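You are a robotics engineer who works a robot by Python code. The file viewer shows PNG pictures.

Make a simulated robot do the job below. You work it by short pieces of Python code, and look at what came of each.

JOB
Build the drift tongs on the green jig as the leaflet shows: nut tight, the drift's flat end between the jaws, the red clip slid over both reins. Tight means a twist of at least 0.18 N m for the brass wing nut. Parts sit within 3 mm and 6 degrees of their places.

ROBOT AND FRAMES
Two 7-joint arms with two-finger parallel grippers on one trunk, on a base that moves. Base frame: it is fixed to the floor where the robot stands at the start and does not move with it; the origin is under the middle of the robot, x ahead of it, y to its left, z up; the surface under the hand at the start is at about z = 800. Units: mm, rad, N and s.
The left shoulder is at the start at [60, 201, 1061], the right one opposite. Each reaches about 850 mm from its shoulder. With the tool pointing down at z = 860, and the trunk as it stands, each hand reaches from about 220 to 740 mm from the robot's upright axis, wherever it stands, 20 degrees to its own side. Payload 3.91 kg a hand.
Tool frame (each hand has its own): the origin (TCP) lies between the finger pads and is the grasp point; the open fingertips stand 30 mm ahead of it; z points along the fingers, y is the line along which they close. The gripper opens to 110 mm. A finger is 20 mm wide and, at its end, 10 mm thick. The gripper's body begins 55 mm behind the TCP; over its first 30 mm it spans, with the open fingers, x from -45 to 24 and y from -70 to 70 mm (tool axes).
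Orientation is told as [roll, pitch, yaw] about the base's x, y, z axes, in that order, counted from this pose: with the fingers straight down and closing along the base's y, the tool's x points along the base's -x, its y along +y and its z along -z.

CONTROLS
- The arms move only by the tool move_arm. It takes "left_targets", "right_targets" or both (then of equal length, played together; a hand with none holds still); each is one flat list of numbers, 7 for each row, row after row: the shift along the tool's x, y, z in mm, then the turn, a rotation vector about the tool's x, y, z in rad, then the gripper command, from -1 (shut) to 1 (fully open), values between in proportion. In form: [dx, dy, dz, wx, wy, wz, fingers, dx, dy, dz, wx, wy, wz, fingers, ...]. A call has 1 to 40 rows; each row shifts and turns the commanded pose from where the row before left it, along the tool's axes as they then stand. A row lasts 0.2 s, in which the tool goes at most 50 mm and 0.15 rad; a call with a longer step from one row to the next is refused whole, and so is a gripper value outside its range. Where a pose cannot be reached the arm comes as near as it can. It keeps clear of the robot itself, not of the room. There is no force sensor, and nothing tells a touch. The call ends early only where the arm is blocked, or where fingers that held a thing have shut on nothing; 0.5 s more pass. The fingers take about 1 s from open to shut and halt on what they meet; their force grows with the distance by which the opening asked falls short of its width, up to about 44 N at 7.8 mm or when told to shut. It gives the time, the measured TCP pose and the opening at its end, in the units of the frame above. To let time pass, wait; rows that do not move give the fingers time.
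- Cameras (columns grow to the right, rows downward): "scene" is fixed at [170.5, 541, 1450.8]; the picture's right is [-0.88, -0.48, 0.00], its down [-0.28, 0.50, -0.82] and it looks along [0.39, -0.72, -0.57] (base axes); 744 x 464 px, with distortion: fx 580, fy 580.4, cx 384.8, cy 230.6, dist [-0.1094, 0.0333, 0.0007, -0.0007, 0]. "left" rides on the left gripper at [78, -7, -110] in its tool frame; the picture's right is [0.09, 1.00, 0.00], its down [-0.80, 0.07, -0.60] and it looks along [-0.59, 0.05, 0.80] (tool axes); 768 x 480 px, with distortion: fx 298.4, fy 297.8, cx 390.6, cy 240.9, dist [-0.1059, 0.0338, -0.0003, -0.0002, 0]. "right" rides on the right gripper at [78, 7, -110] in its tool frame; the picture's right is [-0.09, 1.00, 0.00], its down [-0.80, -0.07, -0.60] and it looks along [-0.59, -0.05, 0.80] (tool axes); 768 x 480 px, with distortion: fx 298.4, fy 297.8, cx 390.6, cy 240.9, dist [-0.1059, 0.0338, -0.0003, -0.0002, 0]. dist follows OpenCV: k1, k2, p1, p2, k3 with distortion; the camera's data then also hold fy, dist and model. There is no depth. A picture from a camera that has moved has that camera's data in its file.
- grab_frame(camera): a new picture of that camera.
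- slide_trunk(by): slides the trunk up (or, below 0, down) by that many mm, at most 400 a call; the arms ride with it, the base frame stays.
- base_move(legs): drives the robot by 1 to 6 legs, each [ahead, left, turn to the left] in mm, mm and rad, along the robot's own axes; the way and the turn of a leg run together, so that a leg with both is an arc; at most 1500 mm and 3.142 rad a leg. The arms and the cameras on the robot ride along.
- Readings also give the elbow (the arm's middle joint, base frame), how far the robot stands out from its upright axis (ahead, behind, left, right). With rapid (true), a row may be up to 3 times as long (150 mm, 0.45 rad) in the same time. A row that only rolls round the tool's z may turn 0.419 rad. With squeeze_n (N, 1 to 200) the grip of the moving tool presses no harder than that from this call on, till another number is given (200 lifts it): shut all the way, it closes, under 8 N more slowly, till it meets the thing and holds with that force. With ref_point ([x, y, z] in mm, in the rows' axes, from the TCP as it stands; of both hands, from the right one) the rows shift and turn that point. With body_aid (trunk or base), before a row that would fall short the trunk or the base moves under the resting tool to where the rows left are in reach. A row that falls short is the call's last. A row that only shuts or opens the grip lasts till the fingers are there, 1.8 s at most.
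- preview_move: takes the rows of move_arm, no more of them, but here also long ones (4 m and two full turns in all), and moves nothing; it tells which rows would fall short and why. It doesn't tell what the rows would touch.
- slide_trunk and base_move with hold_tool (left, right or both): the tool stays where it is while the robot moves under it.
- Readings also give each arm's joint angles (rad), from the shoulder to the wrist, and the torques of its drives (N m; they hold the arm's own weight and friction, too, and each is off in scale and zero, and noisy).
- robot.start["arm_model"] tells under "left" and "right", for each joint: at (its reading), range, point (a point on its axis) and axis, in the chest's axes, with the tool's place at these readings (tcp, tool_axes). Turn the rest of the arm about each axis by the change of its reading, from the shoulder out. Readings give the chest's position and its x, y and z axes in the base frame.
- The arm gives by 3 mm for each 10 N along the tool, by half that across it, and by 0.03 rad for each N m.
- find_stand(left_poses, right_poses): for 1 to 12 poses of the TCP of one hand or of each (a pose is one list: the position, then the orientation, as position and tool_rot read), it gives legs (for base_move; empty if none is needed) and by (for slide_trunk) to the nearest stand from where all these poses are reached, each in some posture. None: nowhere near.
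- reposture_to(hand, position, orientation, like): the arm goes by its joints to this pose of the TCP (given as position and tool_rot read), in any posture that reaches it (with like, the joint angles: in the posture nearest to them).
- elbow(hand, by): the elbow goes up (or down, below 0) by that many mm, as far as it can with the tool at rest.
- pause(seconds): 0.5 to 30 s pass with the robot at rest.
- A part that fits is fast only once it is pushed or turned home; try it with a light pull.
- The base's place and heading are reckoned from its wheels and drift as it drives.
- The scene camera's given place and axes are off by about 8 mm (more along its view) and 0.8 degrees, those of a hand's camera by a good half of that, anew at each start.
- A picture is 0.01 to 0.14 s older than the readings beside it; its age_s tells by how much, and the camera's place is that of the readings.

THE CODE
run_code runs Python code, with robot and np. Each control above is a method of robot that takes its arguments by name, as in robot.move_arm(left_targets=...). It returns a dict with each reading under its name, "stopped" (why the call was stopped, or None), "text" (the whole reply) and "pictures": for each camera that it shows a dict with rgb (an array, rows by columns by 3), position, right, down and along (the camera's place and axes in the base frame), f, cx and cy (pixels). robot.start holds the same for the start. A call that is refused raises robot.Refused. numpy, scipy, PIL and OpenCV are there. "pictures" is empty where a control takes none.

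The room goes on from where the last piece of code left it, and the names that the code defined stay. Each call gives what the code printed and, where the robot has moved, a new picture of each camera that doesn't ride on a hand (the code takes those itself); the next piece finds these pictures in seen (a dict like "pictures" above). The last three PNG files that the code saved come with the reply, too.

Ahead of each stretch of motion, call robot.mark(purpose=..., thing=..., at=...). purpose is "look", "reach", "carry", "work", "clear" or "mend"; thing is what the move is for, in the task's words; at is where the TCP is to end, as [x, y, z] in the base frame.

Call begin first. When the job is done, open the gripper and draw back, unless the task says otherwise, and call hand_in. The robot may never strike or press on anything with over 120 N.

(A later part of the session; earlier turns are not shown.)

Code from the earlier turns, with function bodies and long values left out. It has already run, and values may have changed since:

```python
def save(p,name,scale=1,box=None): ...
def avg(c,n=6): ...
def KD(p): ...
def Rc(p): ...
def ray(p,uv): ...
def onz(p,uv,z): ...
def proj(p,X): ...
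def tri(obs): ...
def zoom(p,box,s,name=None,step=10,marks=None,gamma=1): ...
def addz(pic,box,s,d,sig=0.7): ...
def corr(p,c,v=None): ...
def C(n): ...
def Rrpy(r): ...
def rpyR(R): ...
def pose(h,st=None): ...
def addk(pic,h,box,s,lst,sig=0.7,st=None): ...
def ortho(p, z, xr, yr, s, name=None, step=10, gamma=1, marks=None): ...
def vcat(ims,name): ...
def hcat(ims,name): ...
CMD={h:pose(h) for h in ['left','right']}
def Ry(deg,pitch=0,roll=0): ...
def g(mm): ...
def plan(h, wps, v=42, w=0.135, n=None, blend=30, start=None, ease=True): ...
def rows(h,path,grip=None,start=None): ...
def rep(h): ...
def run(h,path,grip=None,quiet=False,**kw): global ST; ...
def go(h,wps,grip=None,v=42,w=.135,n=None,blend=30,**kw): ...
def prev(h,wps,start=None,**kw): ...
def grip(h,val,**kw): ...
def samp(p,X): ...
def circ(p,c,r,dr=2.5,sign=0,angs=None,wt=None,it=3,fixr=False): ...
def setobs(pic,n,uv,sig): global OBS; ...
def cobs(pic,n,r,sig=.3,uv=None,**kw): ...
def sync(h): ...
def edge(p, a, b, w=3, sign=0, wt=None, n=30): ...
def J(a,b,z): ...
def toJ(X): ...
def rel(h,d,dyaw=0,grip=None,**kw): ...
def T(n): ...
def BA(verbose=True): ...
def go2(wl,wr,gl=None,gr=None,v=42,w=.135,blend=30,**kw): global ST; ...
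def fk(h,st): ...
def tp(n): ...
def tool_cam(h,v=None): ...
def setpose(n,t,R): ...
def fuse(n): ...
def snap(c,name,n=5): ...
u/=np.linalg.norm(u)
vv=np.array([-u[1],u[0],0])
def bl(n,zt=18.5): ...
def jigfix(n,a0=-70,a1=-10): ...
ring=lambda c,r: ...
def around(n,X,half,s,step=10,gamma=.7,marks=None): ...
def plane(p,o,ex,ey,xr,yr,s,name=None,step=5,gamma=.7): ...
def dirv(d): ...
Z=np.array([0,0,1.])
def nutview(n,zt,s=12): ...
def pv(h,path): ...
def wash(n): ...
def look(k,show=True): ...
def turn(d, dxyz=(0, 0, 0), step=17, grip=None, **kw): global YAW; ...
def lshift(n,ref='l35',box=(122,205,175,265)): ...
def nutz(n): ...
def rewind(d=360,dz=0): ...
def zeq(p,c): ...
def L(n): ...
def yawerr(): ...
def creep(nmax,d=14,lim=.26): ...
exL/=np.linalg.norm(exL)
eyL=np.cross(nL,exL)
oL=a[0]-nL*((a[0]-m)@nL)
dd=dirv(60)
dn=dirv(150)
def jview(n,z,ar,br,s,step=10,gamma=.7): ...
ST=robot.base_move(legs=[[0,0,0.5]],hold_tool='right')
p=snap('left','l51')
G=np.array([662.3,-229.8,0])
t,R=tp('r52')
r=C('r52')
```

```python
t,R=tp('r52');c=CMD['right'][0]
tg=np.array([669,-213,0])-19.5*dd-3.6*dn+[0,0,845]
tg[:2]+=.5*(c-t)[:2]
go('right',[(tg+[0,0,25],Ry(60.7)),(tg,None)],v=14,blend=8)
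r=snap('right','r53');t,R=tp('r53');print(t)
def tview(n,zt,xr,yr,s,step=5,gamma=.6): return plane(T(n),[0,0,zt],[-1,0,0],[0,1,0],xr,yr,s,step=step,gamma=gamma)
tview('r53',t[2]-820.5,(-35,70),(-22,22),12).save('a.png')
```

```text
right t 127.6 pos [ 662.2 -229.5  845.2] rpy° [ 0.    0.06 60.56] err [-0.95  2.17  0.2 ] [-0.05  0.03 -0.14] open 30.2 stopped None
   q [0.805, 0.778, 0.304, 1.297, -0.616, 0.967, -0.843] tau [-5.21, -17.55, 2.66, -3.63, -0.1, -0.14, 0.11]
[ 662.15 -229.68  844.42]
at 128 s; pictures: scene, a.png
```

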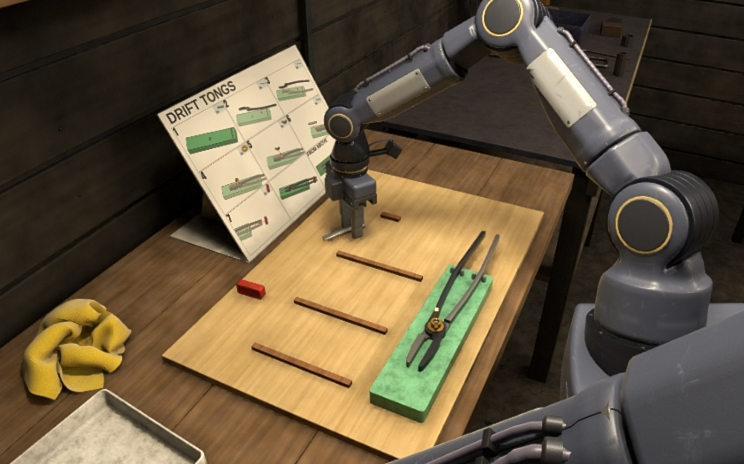

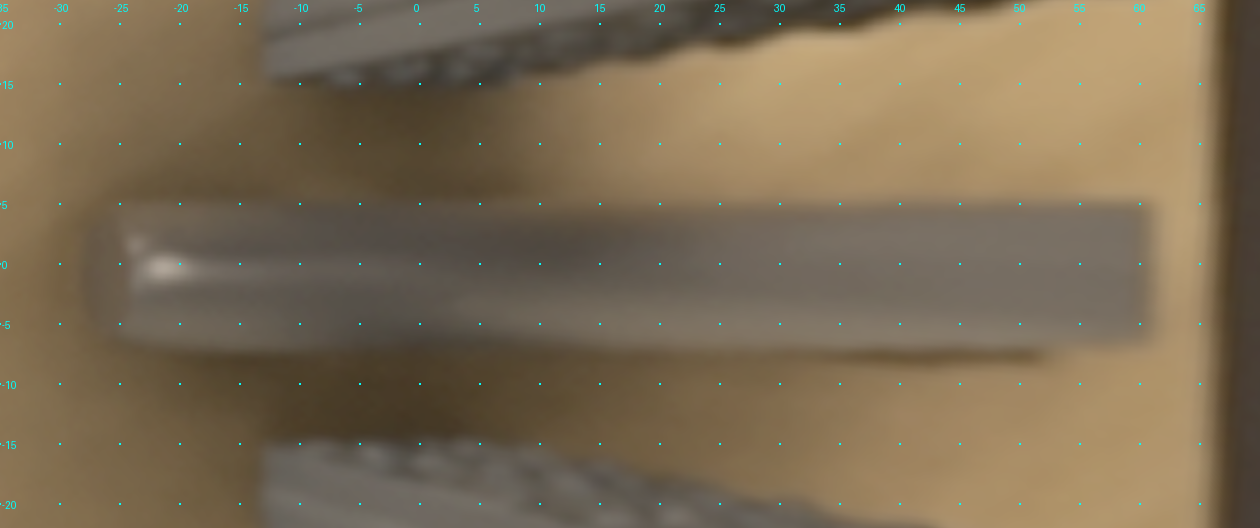

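```python
c,Rr=CMD['right'];q=(c+R@[0,-.9,0],Rr)
run('right',[q,q],-1,squeeze_n=28)
r=snap('right','r54')
assert 9<ST['right_opening']<14
robot.mark(purpose='carry',thing='drift',at=[394,62,870])
rel('right',[0,0,45],v=20)
r=snap('right','r55')
vcat([tview(n,23.9,(-35,70),(-16,16),12) for n in ['r54','r55']],'a.png')
```

```text
right t 129.2 pos [ 661.2 -230.4  845.2] rpy° [ 0.17  0.11 60.73] err [-2.74  1.71  0.2 ] [-0.02  0.21  0.03] open 11.4 stopped None
   q [0.805, 0.784, 0.304, 1.286, -0.614, 0.976, -0.85] tau [-3.77, -18.45, 2.34, -4.16, -0.18, -0.02, 0.09]
right t 130.3 pos [ 663.5 -231.   890.1] rpy° [ 0.17  0.11 60.73] err [-0.44  1.11  0.1 ] [-0.02  0.21  0.03] open 11.4 stopped None
   q [0.805, 0.707, 0.346, 1.283, -0.6, 1.066, -0.855] tau [-4.6, -17.83, 3.05, -4.82, 0.0, 0.04, 0.08]
at 130 s; pictures: scene, a.png
```

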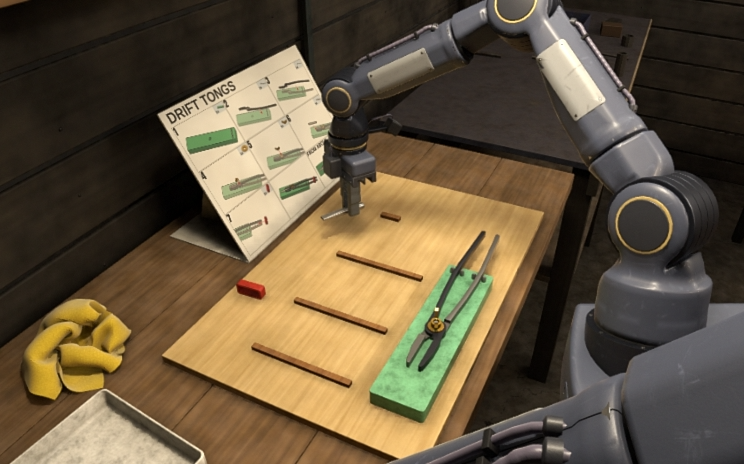

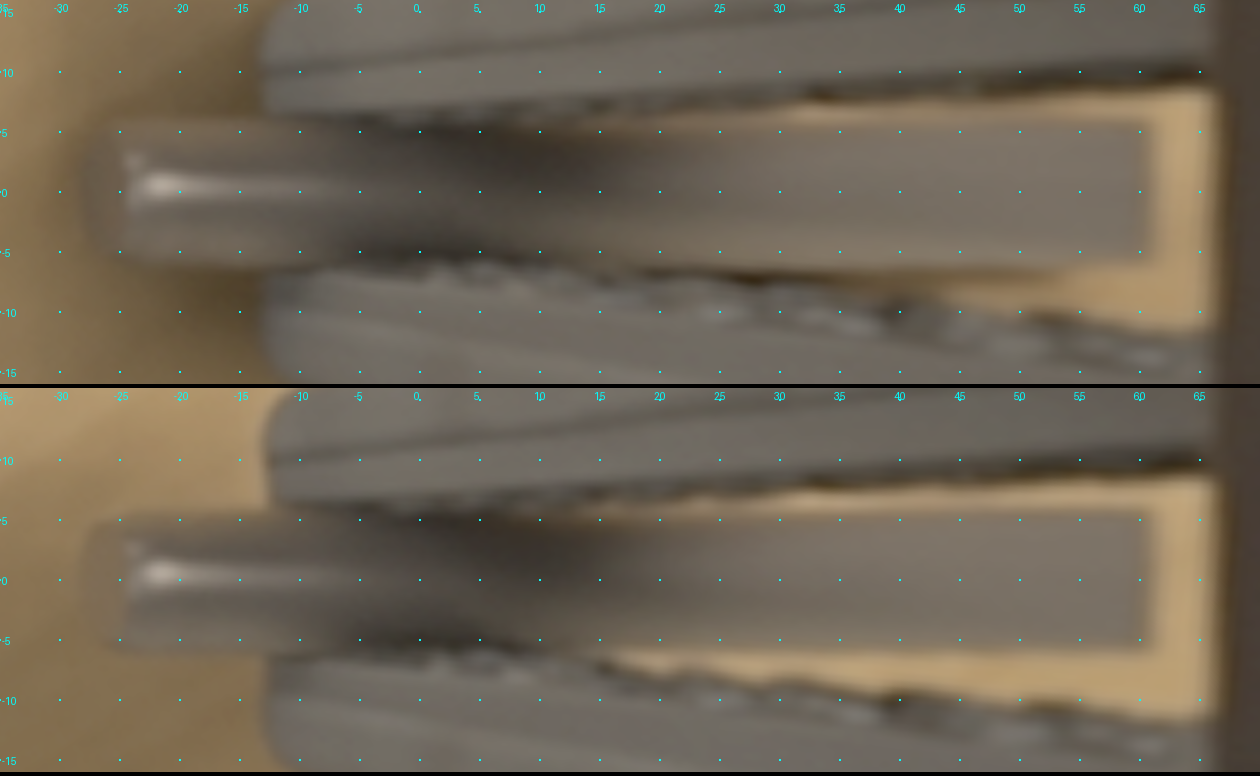

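```python
yj=np.degrees(np.arctan2(u[1],u[0]))-.15;print(yj)
tg=J(-98.3+1.8,.8,905)
c=CMD['right'][0]
go('right',[(np.r_[c[:2]+[-25,25],928],Ry(48)),(tg+[0,0,23],Ry(yj)),(tg,None)],v=36,w=.135)
r=snap('right','r56');t,R=tp('r56');print(t,toJ(t))
vcat([tview('r56',t[2]-852,(-60,100),(-22,22),9),tview('r56',t[2]-840,(-60,100),(-45,45),9)],'a.png');save(r,'b.png',1.5)
def jigtool(n,x0=-38,x1=35):
    # jig's centre line and its end, in the level frame of the hand (ahead, left)
    t,R=tp(n);p=C(n);ex=-R[:,0]*[1,1,0];ex/=np.linalg.norm(ex);ey=np.cross(Z,ex);o=np.r_[t[:2],840];out=[]
    for b,sg in [(-40,1),(40,-1)]:
        e=edge(p,o+ex*x0+ey*b,o+ex*x1+ey*b,4,sg,[-1,1,0]);out.append([(e[0]-o)@ey,(e[1]-o)@ey,e[2]])
    out=np.array(out);m=out.mean(0)
    e=edge(p,o-ex*41.5-ey*30,o-ex*41.5+ey*30,6,-1,[-1,1,0])
    d0=t+R@[26,0,23.9]-o;d1=t+R@[-60,0,23.9]-o
    print(n,'mid',m[:2],'ang',round(np.degrees((m[1]-m[0])/(x1-x0)),2),'width',(out[1]-out[0])[:2],out[:,2],'end',round((e[0]-o)@ex,2),round((e[1]-o)@ex,2),e[2],'| drift',np.array([d0@ex,d0@ey,d1@ex,d1@ey]))
jigtool('r56')
```

```text
-86.84219042492317
right t 135.8 pos [394.3  62.9 906. ] rpy° [  0.    -0.06 -86.52] err [-0.64  1.76  1.  ] [-0.06 -0.    0.33] open 11.4 stopped None
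   q [-0.318, 0.52, -0.072, 2.091, -0.494, 0.682, 2.665] tau [-3.59, -10.47, 1.76, -3.74, 0.02, -0.03, 0.04]
[394.71  62.62 905.65] [-97.99   0.66 905.65]
r56 mid [-0.34 -0.75] ang -0.32 width [79.45 79.35] [0.17 0.21] end -40.3 -39.98 1.16 | drift [-25.96  -0.03  60.04  -0.03]
at 136 s; pictures: scene, a.png, b.png
```

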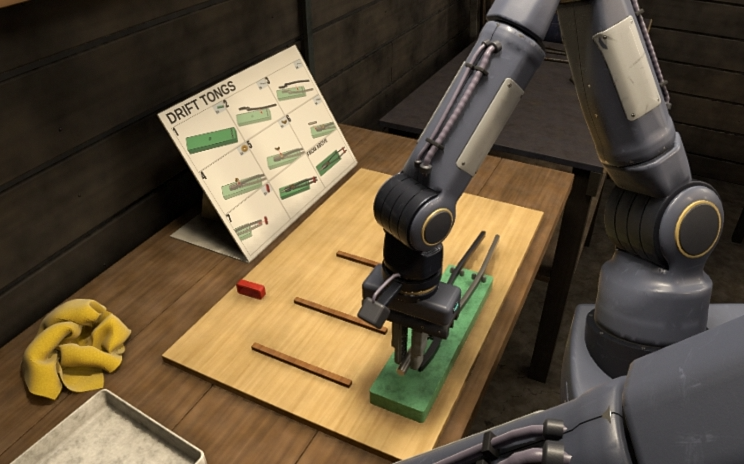

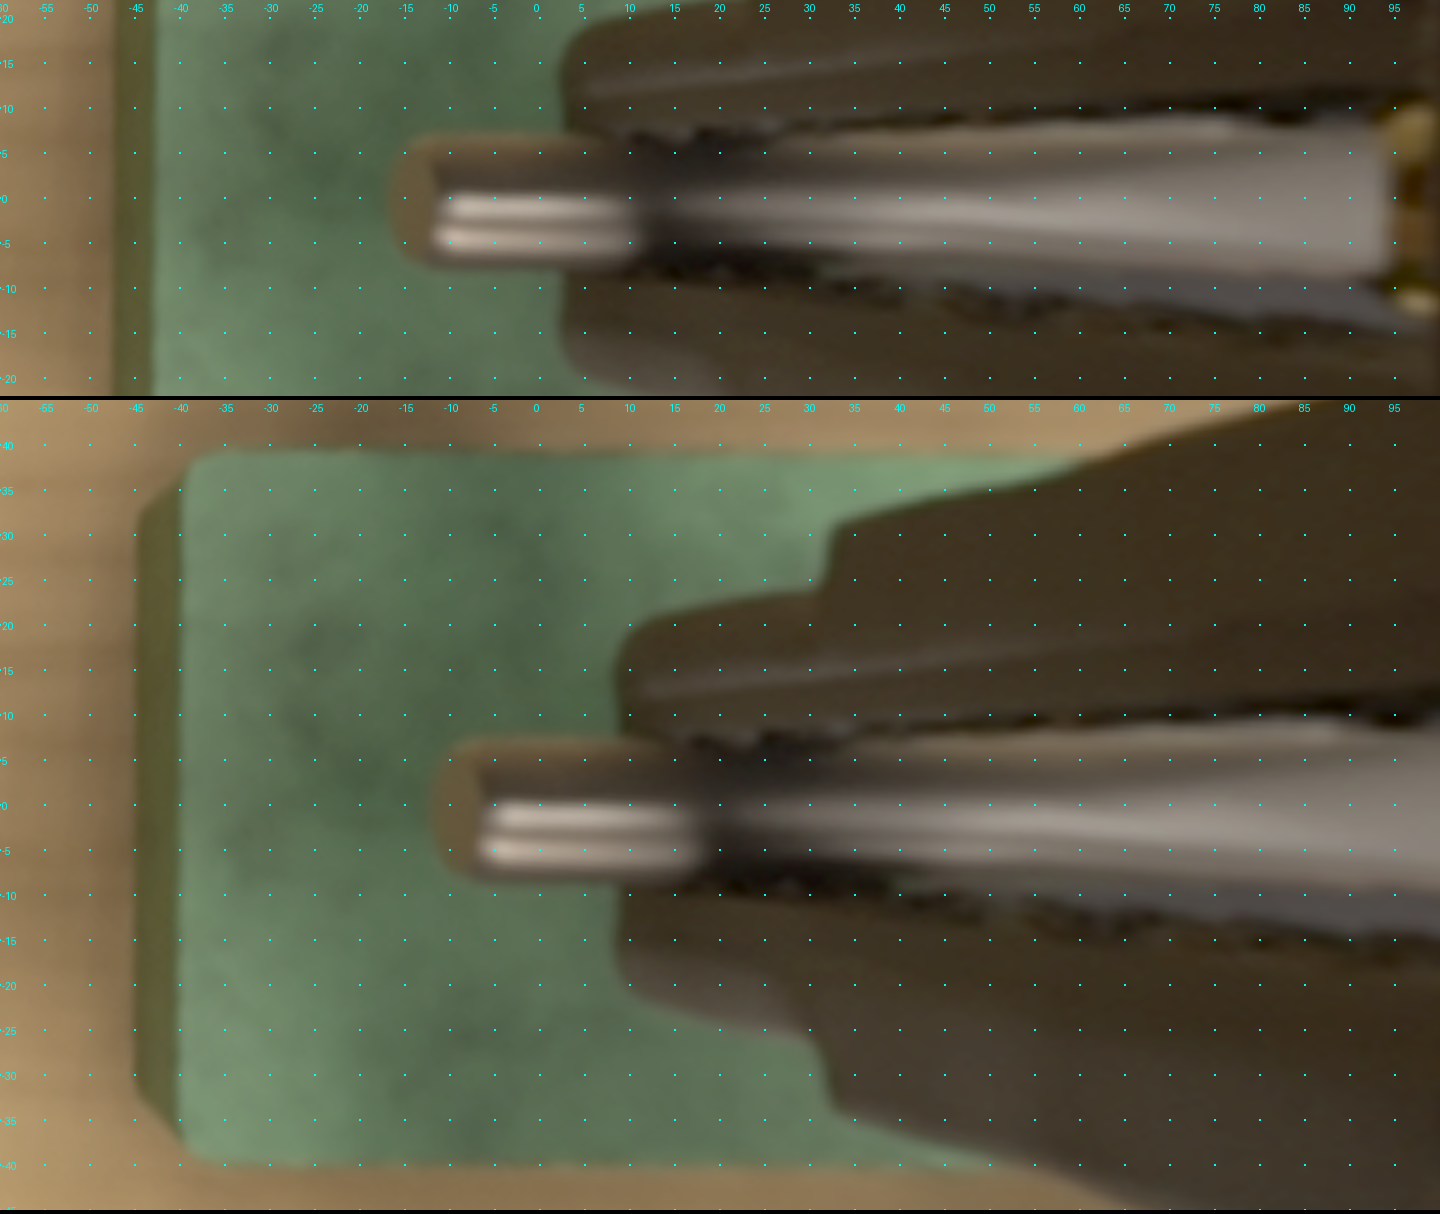

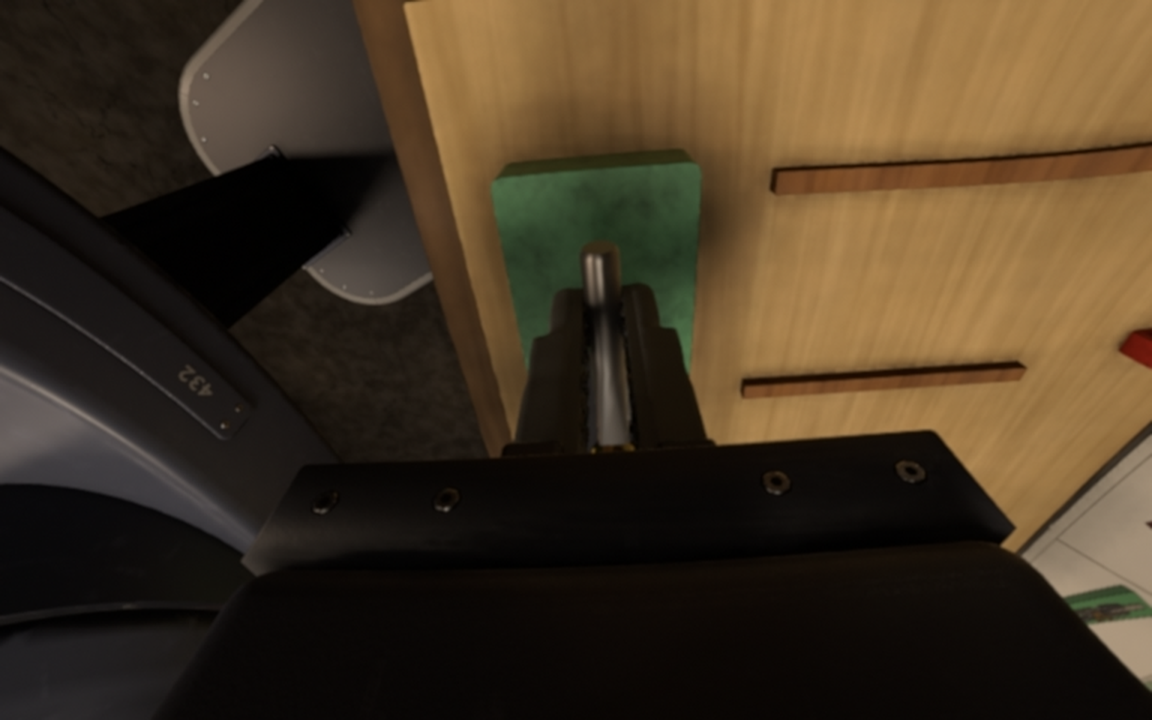

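```python
for n in ['l26','l29','r50','r51']:
    p=C(n);jigfix(n,-85,-25)
    a=edge(p,J(-72,7,852),J(-40,7,852),2.5,1,[1,-1,0]);b=edge(p,J(-72,-5.5,852),J(-40,-5.5,852),2.5,-1,[1,-1,0])
    print('  grey',toJ(a[0])[1].round(2),toJ(a[1])[1].round(2),a[2],'black',toJ(b[0])[1].round(2),toJ(b[1])[1].round(2),b[2])
    e=edge(p,J(-79,8.5,852),J(-79,10.5,852),4,-1,[1,-1,0],n=5);print('  tip',toJ(e[0])[0])
    if n[0]=='r': e=edge(p,J(-139,-30,840),J(-139,30,840),4,-1,[-1,1,0]);print('  end',toJ(e[0])[0],toJ(e[1])[0])
for dy,sg in [(6,1),(-6,-1)]: print(edge(T('r55'),(-58,dy,23.9),(-30,dy,23.9),1.5,sg,[1,0,-1]))
```

```text
l26 mid [-0.63 -0.5 ] width [79.15 79.29] [0.09 0.06]
  grey 6.46 6.53 0.09 black -6.27 -6.36 0.16
  tip -79.5979009546685
l29 mid [-0.26 -0.11] width [79.24 79.28] [0.08 0.05]
  grey 6.89 6.77 0.11 black -5.9 -5.91 0.19
  tip -79.63845538559072
r50 mid [0.58 0.95] width [79.55 79.36] [0.13 0.08]
  grey 7.76 7.72 0.08 black -4.79 -4.95 0.16
  tip -78.78649982213531
  end -137.9248576511855 -138.09573431996637
r51 mid [1.49 1.46] width [79.77 79.55] [0.1  0.08]
  grey 8.58 8.32 0.09 black -4.05 -4.69 0.27
  tip -77.35747183851109
  end -136.9340603249214 -136.7951597232476
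(array([-58.  ,   5.89,  23.9 ]), array([-30.  ,   5.28,  23.9 ]), 0.04)
(array([-58.  ,  -6.16,  23.9 ]), array([-30.  ,  -6.02,  23.9 ]), 0.07)
at 136 s; pictures: none, as the robot has not moved
```

```python
rel('right',u*1.1+vv*.22+[0,0,-21],dyaw=-.32,v=8)
r=snap('right','r57');t,R=tp('r57');print(t,toJ(t));jigtool('r57',-35,25)
s=snap('scene','s57')
vcat([tview('r57',t[2]-852,(-50,85),(-22,22),10),zoom(s,(370,310,460,400),6,None,10,gamma=.7)],'a.png')
```

```text
right t 137.0 pos [393.8  61.6 882.7] rpy° [ -0.11  -0.17 -87.03] err [-1.42  1.54 -1.3 ] [-0.18  0.11  0.13] open 11.4 stopped None
   q [-0.318, 0.578, -0.101, 2.105, -0.517, 0.609, 2.691] tau [-4.41, -10.49, 1.43, -3.3, 0.0, 0.01, 0.11]
[394.29  61.35 882.57] [-96.74   0.17 882.57]
r57 mid [0.08 0.19] ang 0.11 width [78.73 78.47] [0.08 0.09] end -41.53 -41.55 2.2 | drift [-25.96  -0.02  60.04  -0.02]
at 137 s; pictures: scene, a.png
```

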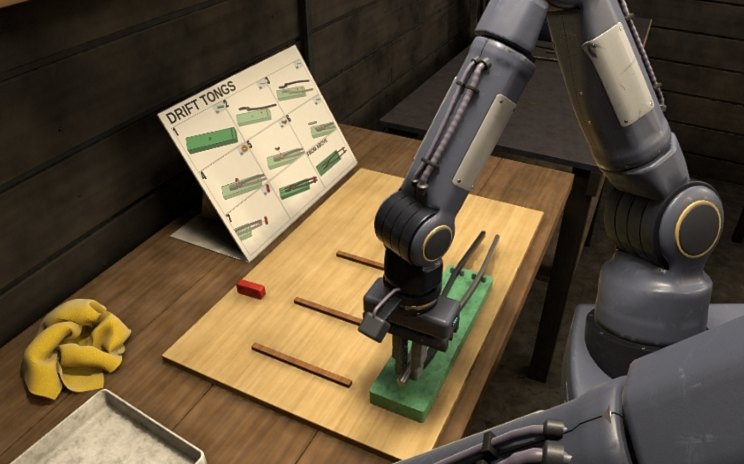

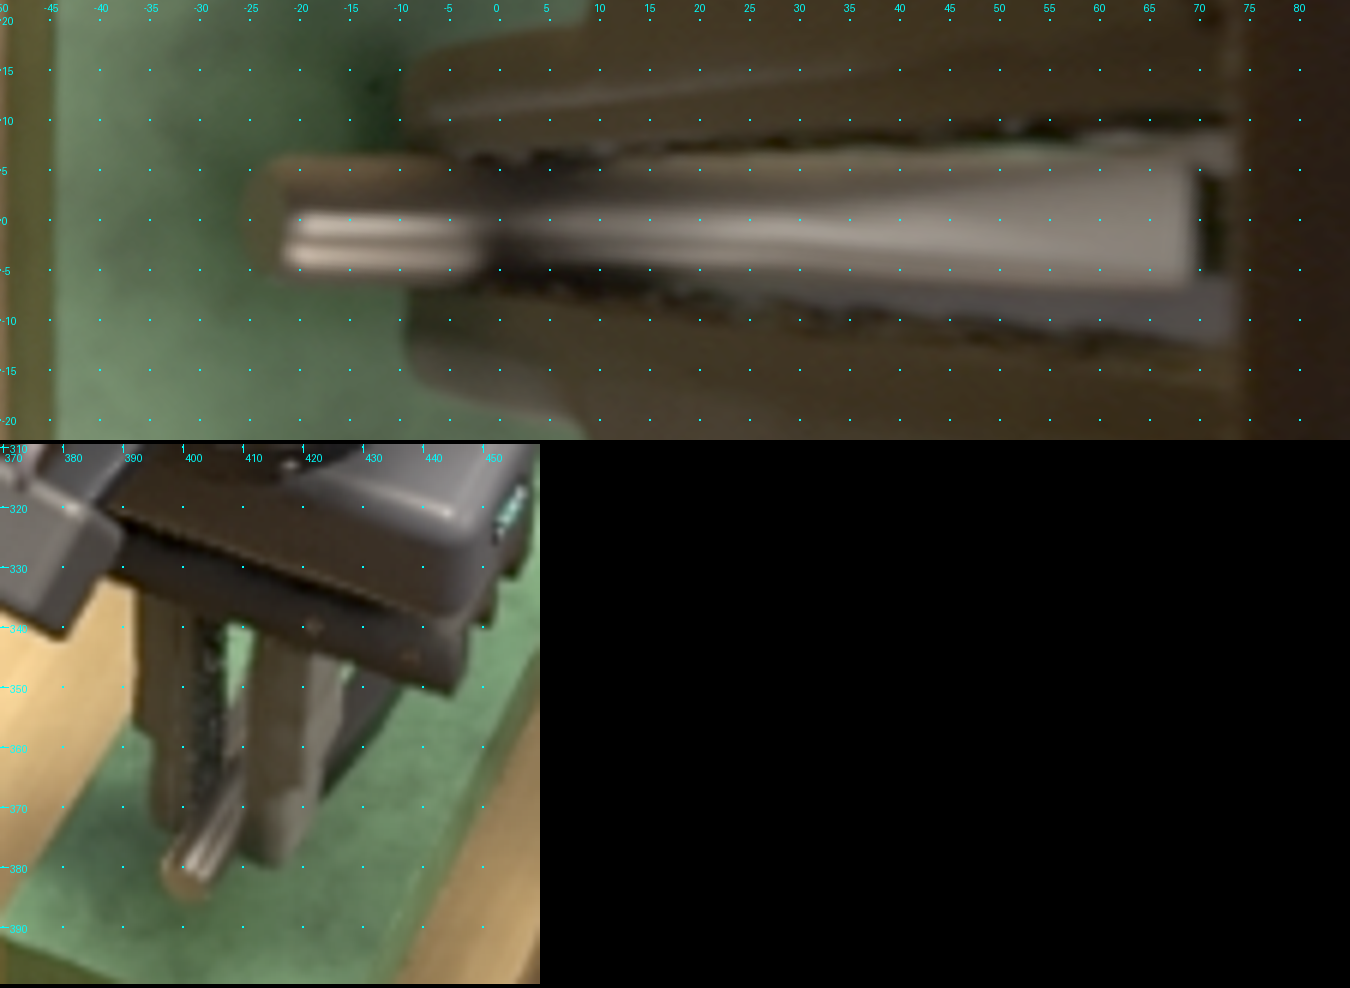

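```python
c=CMD['right'][0]
go('right',[(c+vv*.9+[0,0,-1],None),(c+vv*.9+[0,0,-4],None)],v=2)
r=snap('right','r58');t,R=tp('r58');print(t,toJ(t));jigtool('r58',-35,25)
vcat([tview('r58',t[2]-852,(-50,85),(-22,22),10),tview('r58',t[2]-840,(-50,85),(-44,44),10)],'a.png')
```

```text
right t 137.9 pos [394.5  62.2 879.3] rpy° [ -0.11  -0.17 -87.03] err [-1.62  2.09 -0.7 ] [-0.18  0.11  0.13] open 11.4 stopped None
   q [-0.314, 0.59, -0.105, 2.103, -0.52, 0.597, 2.691] tau [-3.9, -10.83, 1.6, -3.09, -0.02, -0.09, 0.04]
[394.97  61.76 878.94] [-97.11   0.86 878.94]
r58 mid [-1.09 -0.91] ang 0.17 width [78.79 78.51] [0.07 0.11] end -41.56 -41.52 2.26 | drift [-25.94  -0.05  60.06  -0.05]
at 138 s; pictures: scene, a.png
```

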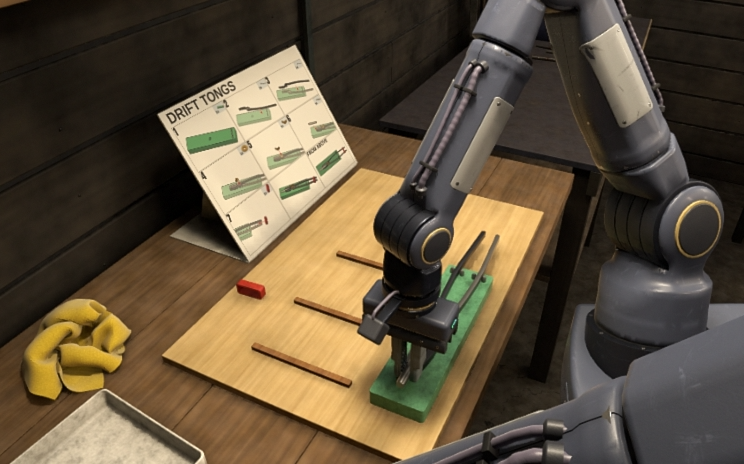

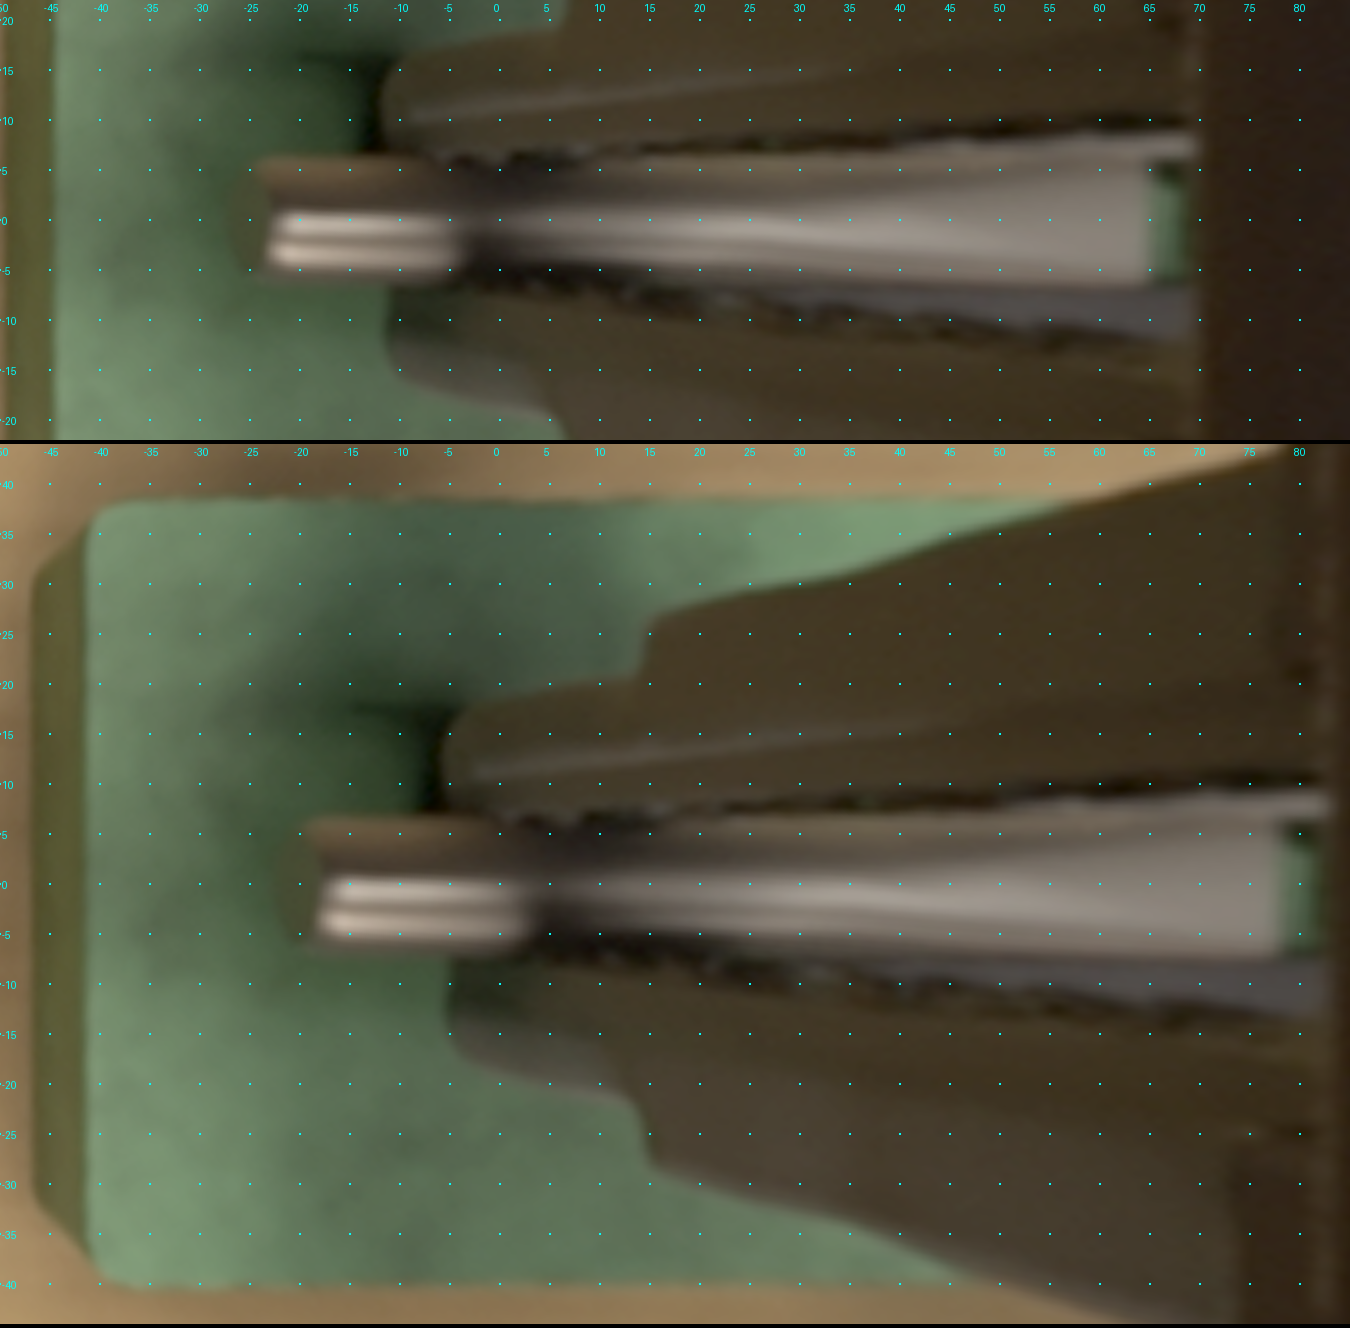

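```python
rel('right',[0,0,-11],v=3)
r=snap('right','r59');s=snap('scene','s59');t,R=tp('r59');print(t,toJ(t));jigtool('r59',-35,25)
vcat([tview('r55',23.9,(-50,70),(-16,16),10),tview('r59',23.9,(-50,70),(-22,22),10),zoom(s,(370,310,460,400),6,None,10,gamma=.7)],'a.png')
```

```text
right t 139.1 pos [394.2  60.9 868.7] rpy° [  0.    -0.06 -87.03] err [-1.92  0.79 -0.3 ] [-0.06 -0.    0.13] open 11.4 stopped None
   q [-0.314, 0.62, -0.119, 2.107, -0.532, 0.56, 2.7] tau [-3.74, -9.29, 1.09, -2.19, -0.07, -0.3, 0.02]
[394.59  61.13 869.31] [-96.51   0.45 869.31]
r59 mid [-1.08 -0.97] ang 0.11 width [79.15 78.83] [0.08 0.08] end -41.55 -41.61 2.06 | drift [-26.    -0.02  60.    -0.02]
at 139 s; pictures: scene, a.png
```

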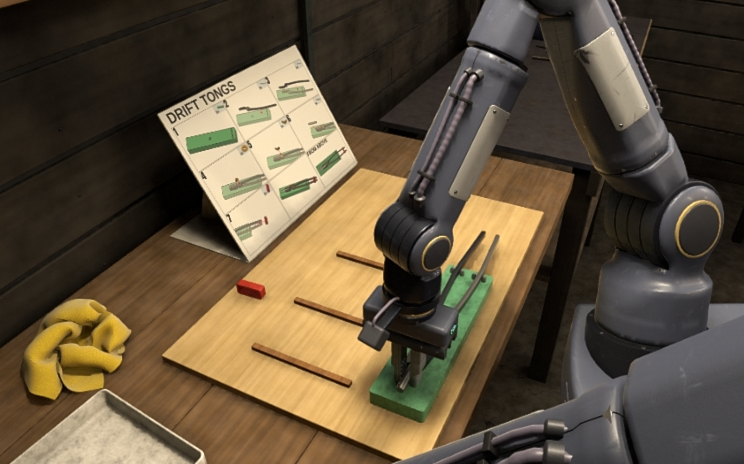

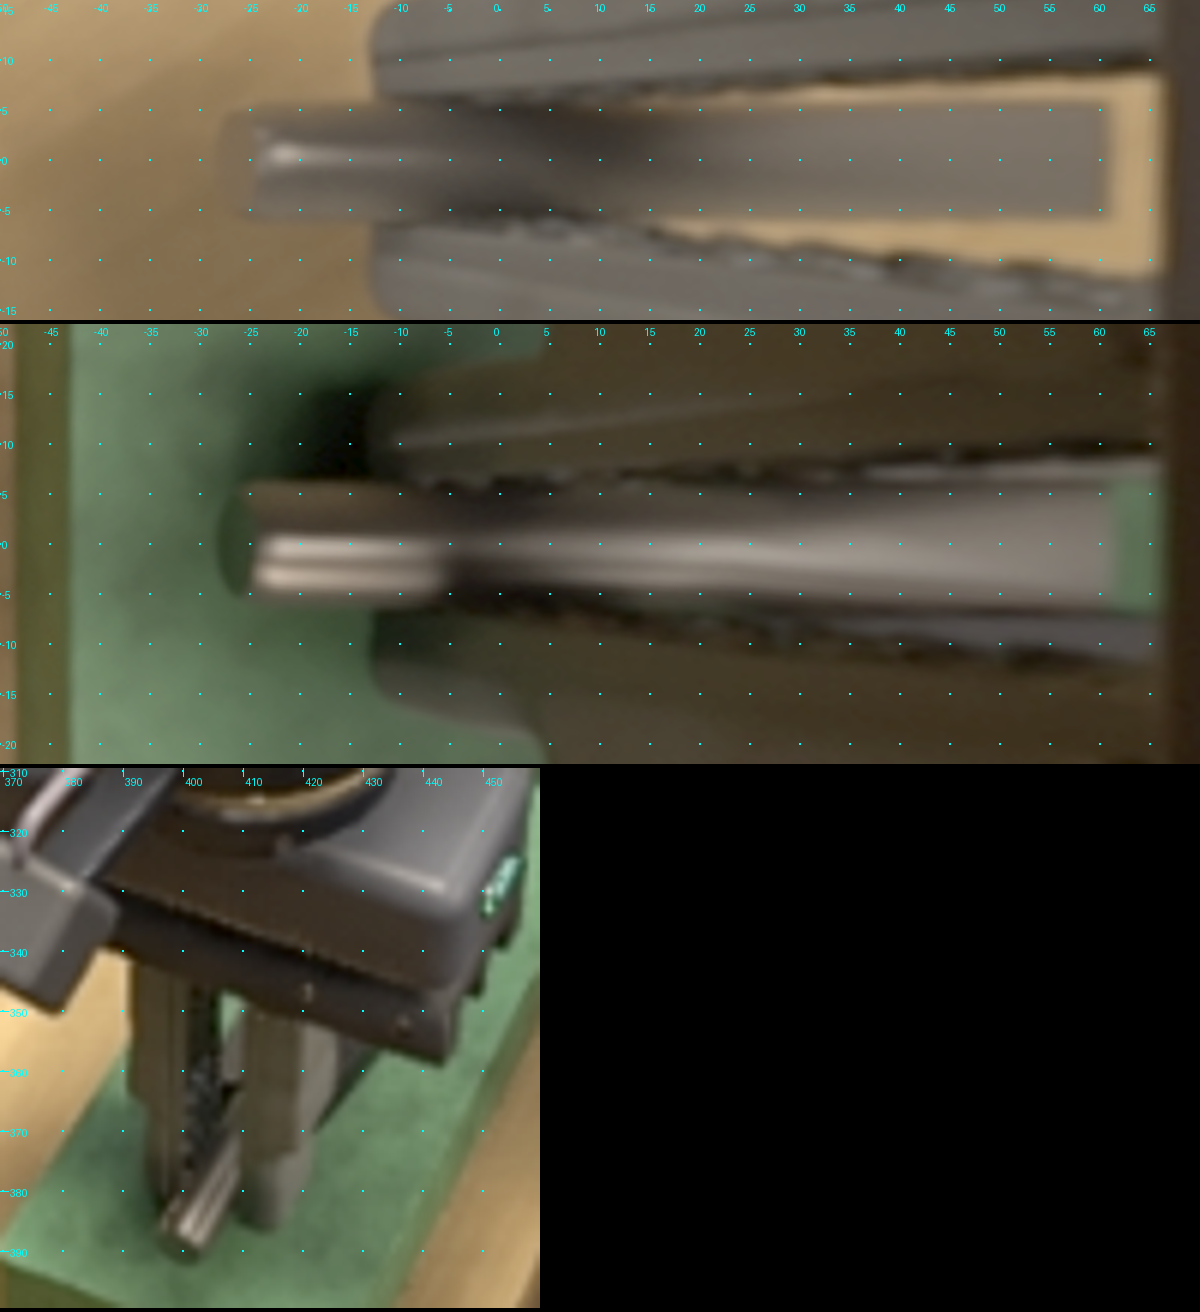

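```python
robot.mark(purpose='clear',thing='drift',at=[394,61,930])
grip('right',g(26),squeeze_n=200,quiet=True)
rel('right',[0,0,62],grip=g(66),v=30)
r=snap('right','r60');s=snap('scene','s60')
vcat([jview('r60',z,(-150,30),(-25,25),8,step=5) for z in [840,846,852]],'a.png')
c=CMD['right'][0]
x=pv('right',[(np.array([709,8,930.]),Ry(-83.3)),(np.array([709,8,846.]),Ry(-83.3)),(np.array([709,8,910.]),Ry(-83.3)),(J(320,0,910),Ry(yj)),(J(300,0,868),Ry(yj)),(J(241,0,868),Ry(yj))])
```

```text
right t 140.9 pos [396.2  62.4 930.8] rpy° [  0.    -0.06 -87.03] err [ 0.08  2.29 -0.2 ] [-0.06 -0.    0.13] open 66.3 stopped None
   q [-0.34, 0.456, -0.075, 2.077, -0.45, 0.759, 2.635] tau [-4.02, -9.81, 1.74, -3.91, 0.09, 0.0, 0.1]
every row is in reach
at 141 s; pictures: scene, a.png
```

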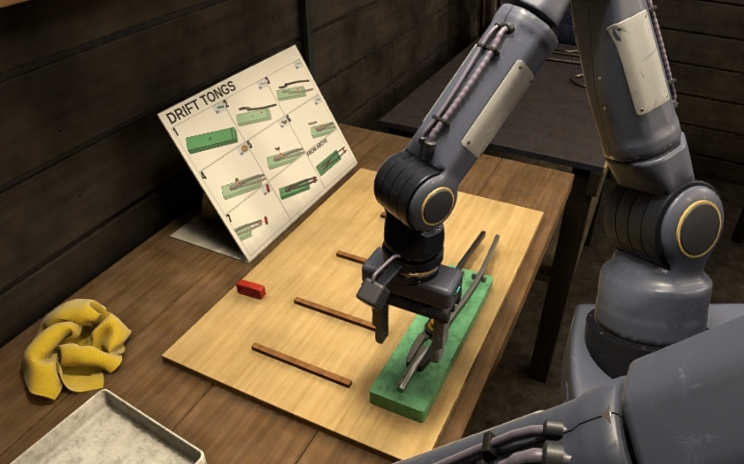

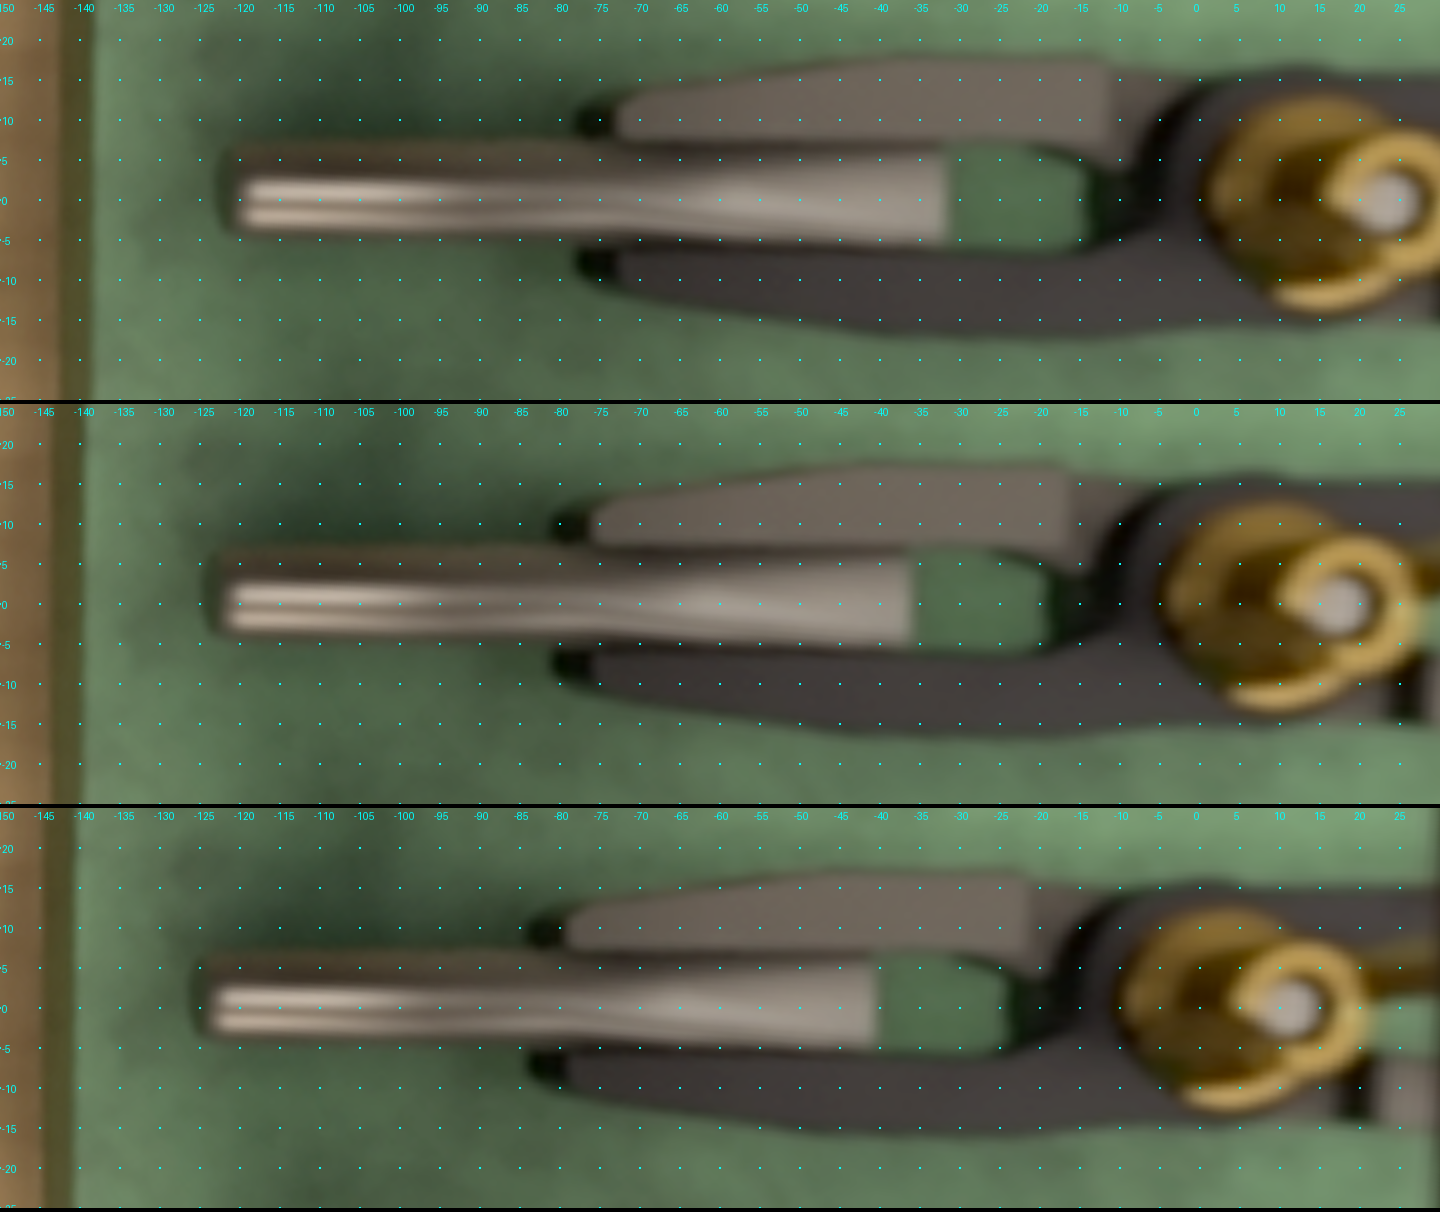

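```python
robot.mark(purpose='reach',thing='red clip',at=[709,8,847])
go('right',[((709.5,7,925),Ry(-83.3)),((709.5,7,885),None)],v=42)
r=snap('right','r61',8);s=snap('scene','s61');t,R=tp('r61');print(t)
def cview(n,zt,s=12,gamma=.5): return plane(T(n),[0,0,zt],[0,1,0],[1,0,0],(-38,38),(-18,26),s,gamma=gamma)
vcat([cview('r61',t[2]-835.5),cview('r61',t[2]-814.6)],'a.png');save(r,'b.png',1.5)
cd=dirv(6.7);cn=dirv(96.7)
vcat([hcat([plane(C(n),np.array([709,10,814.6])+cn*k,cd,Z,(-30,30),(-8,32),10,gamma=.5) for n,k in row],None) for row in [[('r9',-7),('r13',-7)],[('l9',7),('s29',7)]]],'c.png')
```

```text
right t 143.9 pos [709.5   7.4 885.3] rpy° [  0.11   0.17 -83.42] err [0.  0.4 0.3] [ 0.18 -0.09 -0.12] open 66.3 stopped None
   q [0.18, 0.997, -0.023, 0.934, -0.353, 1.161, 1.894] tau [-6.86, -19.46, 1.48, -5.14, 0.0, -0.03, 0.1]
[709.16   8.34 884.3 ]
at 144 s; pictures: scene, a.png, b.png, c.png
```

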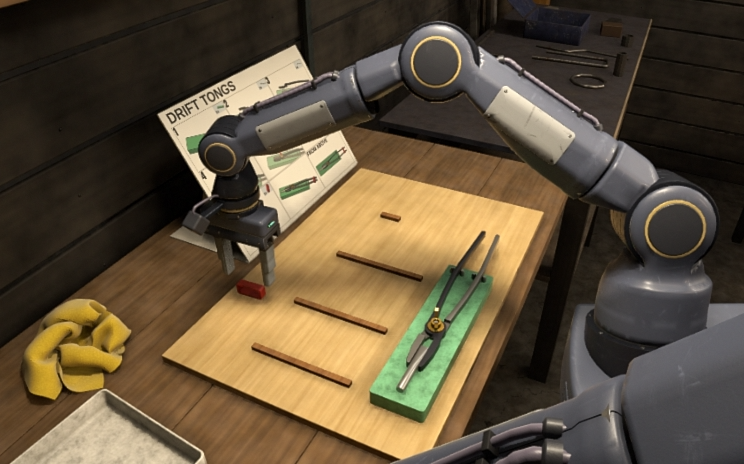

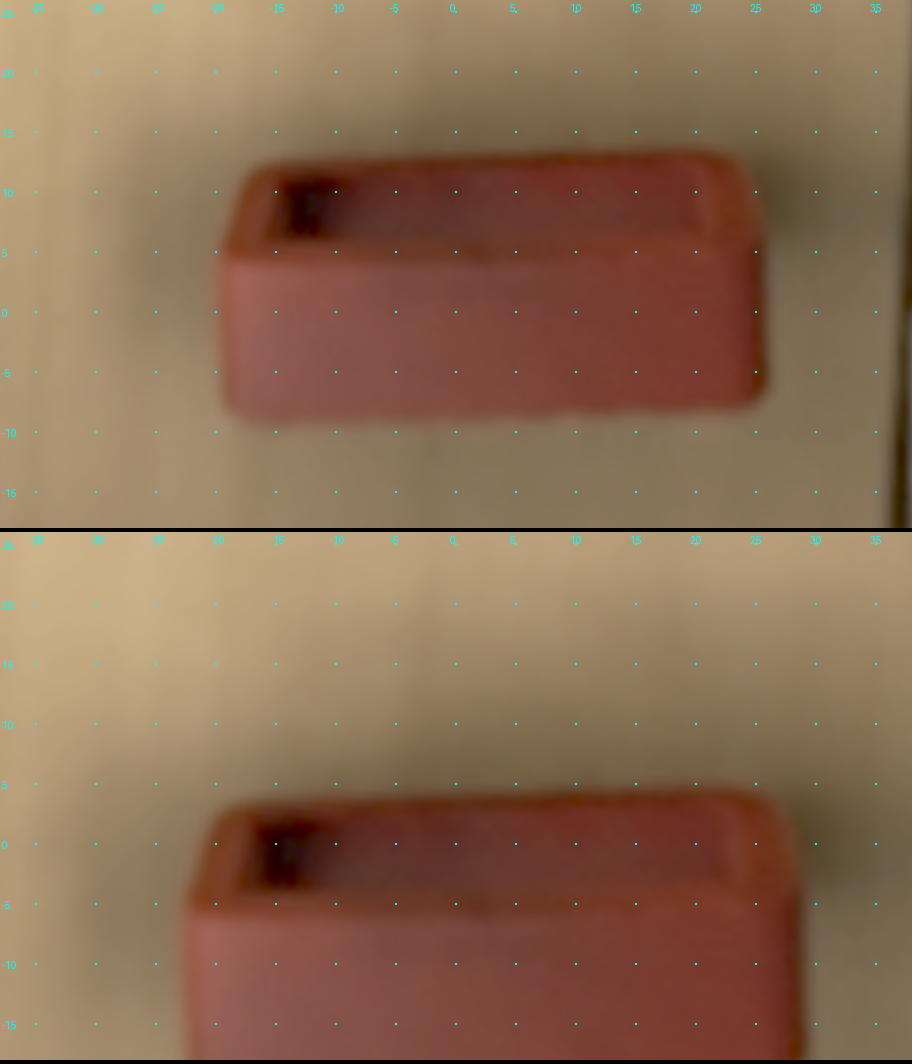

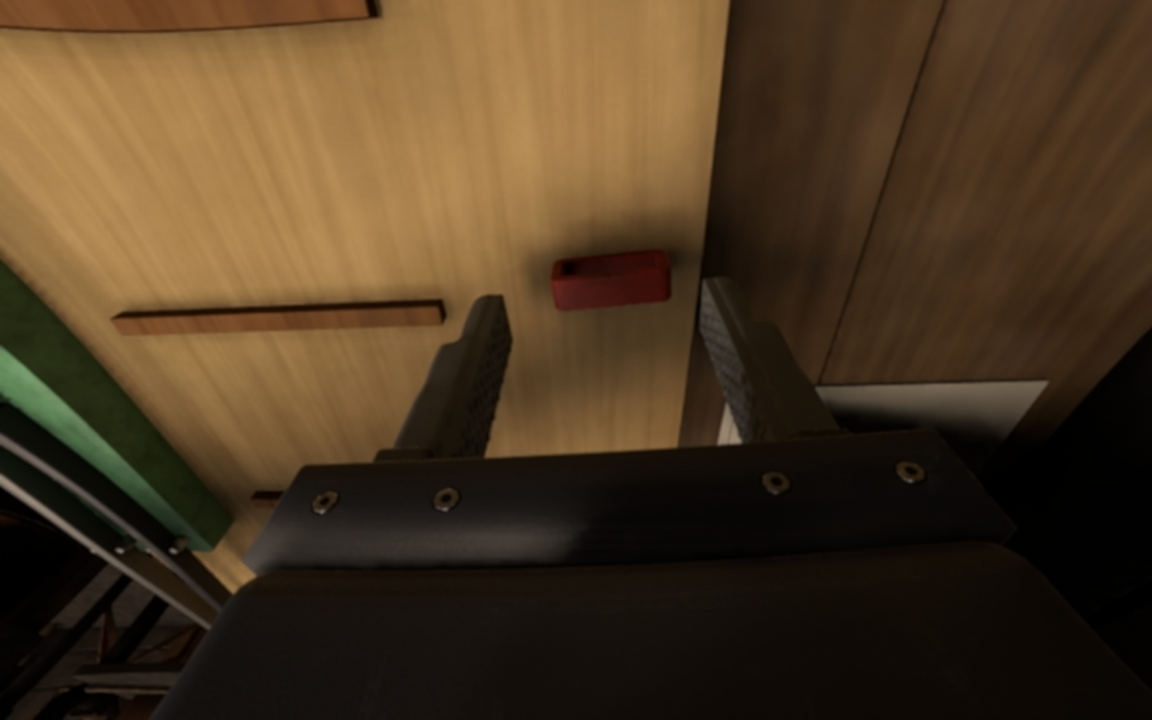

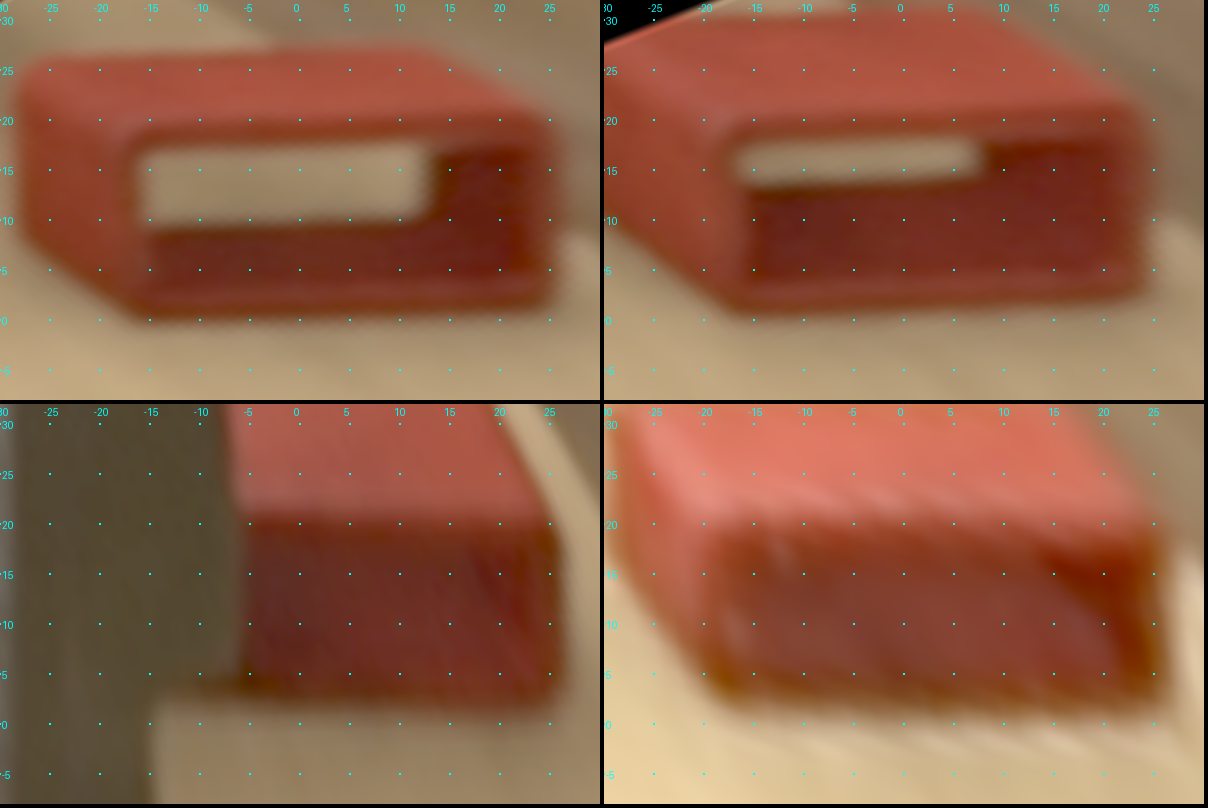

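```python
c=CMD['right'][0];d=R@[-2.4,3.2,0]*[1,1,0]
go('right',[(c+d+[0,0,-16],Ry(-81.7)),(c+d+[0,0,-38],None)],v=12,blend=6)
r=snap('right','r62');t,R=tp('r62');print(t)
cview('r62',t[2]-834.8).save('a.png')
```

```text
right t 145.2 pos [712.3   6.2 847.1] rpy° [ -0.23   0.06 -81.93] err [-0.65  1.22  0.1 ] [ 0.02  0.24 -0.23] open 66.3 stopped None
   q [0.206, 1.063, -0.026, 0.922, -0.354, 1.105, 1.857] tau [-6.64, -19.83, 1.31, -4.99, 0.0, -0.16, 0.07]
[711.85   6.62 846.94]
at 145 s; pictures: scene, a.png
```

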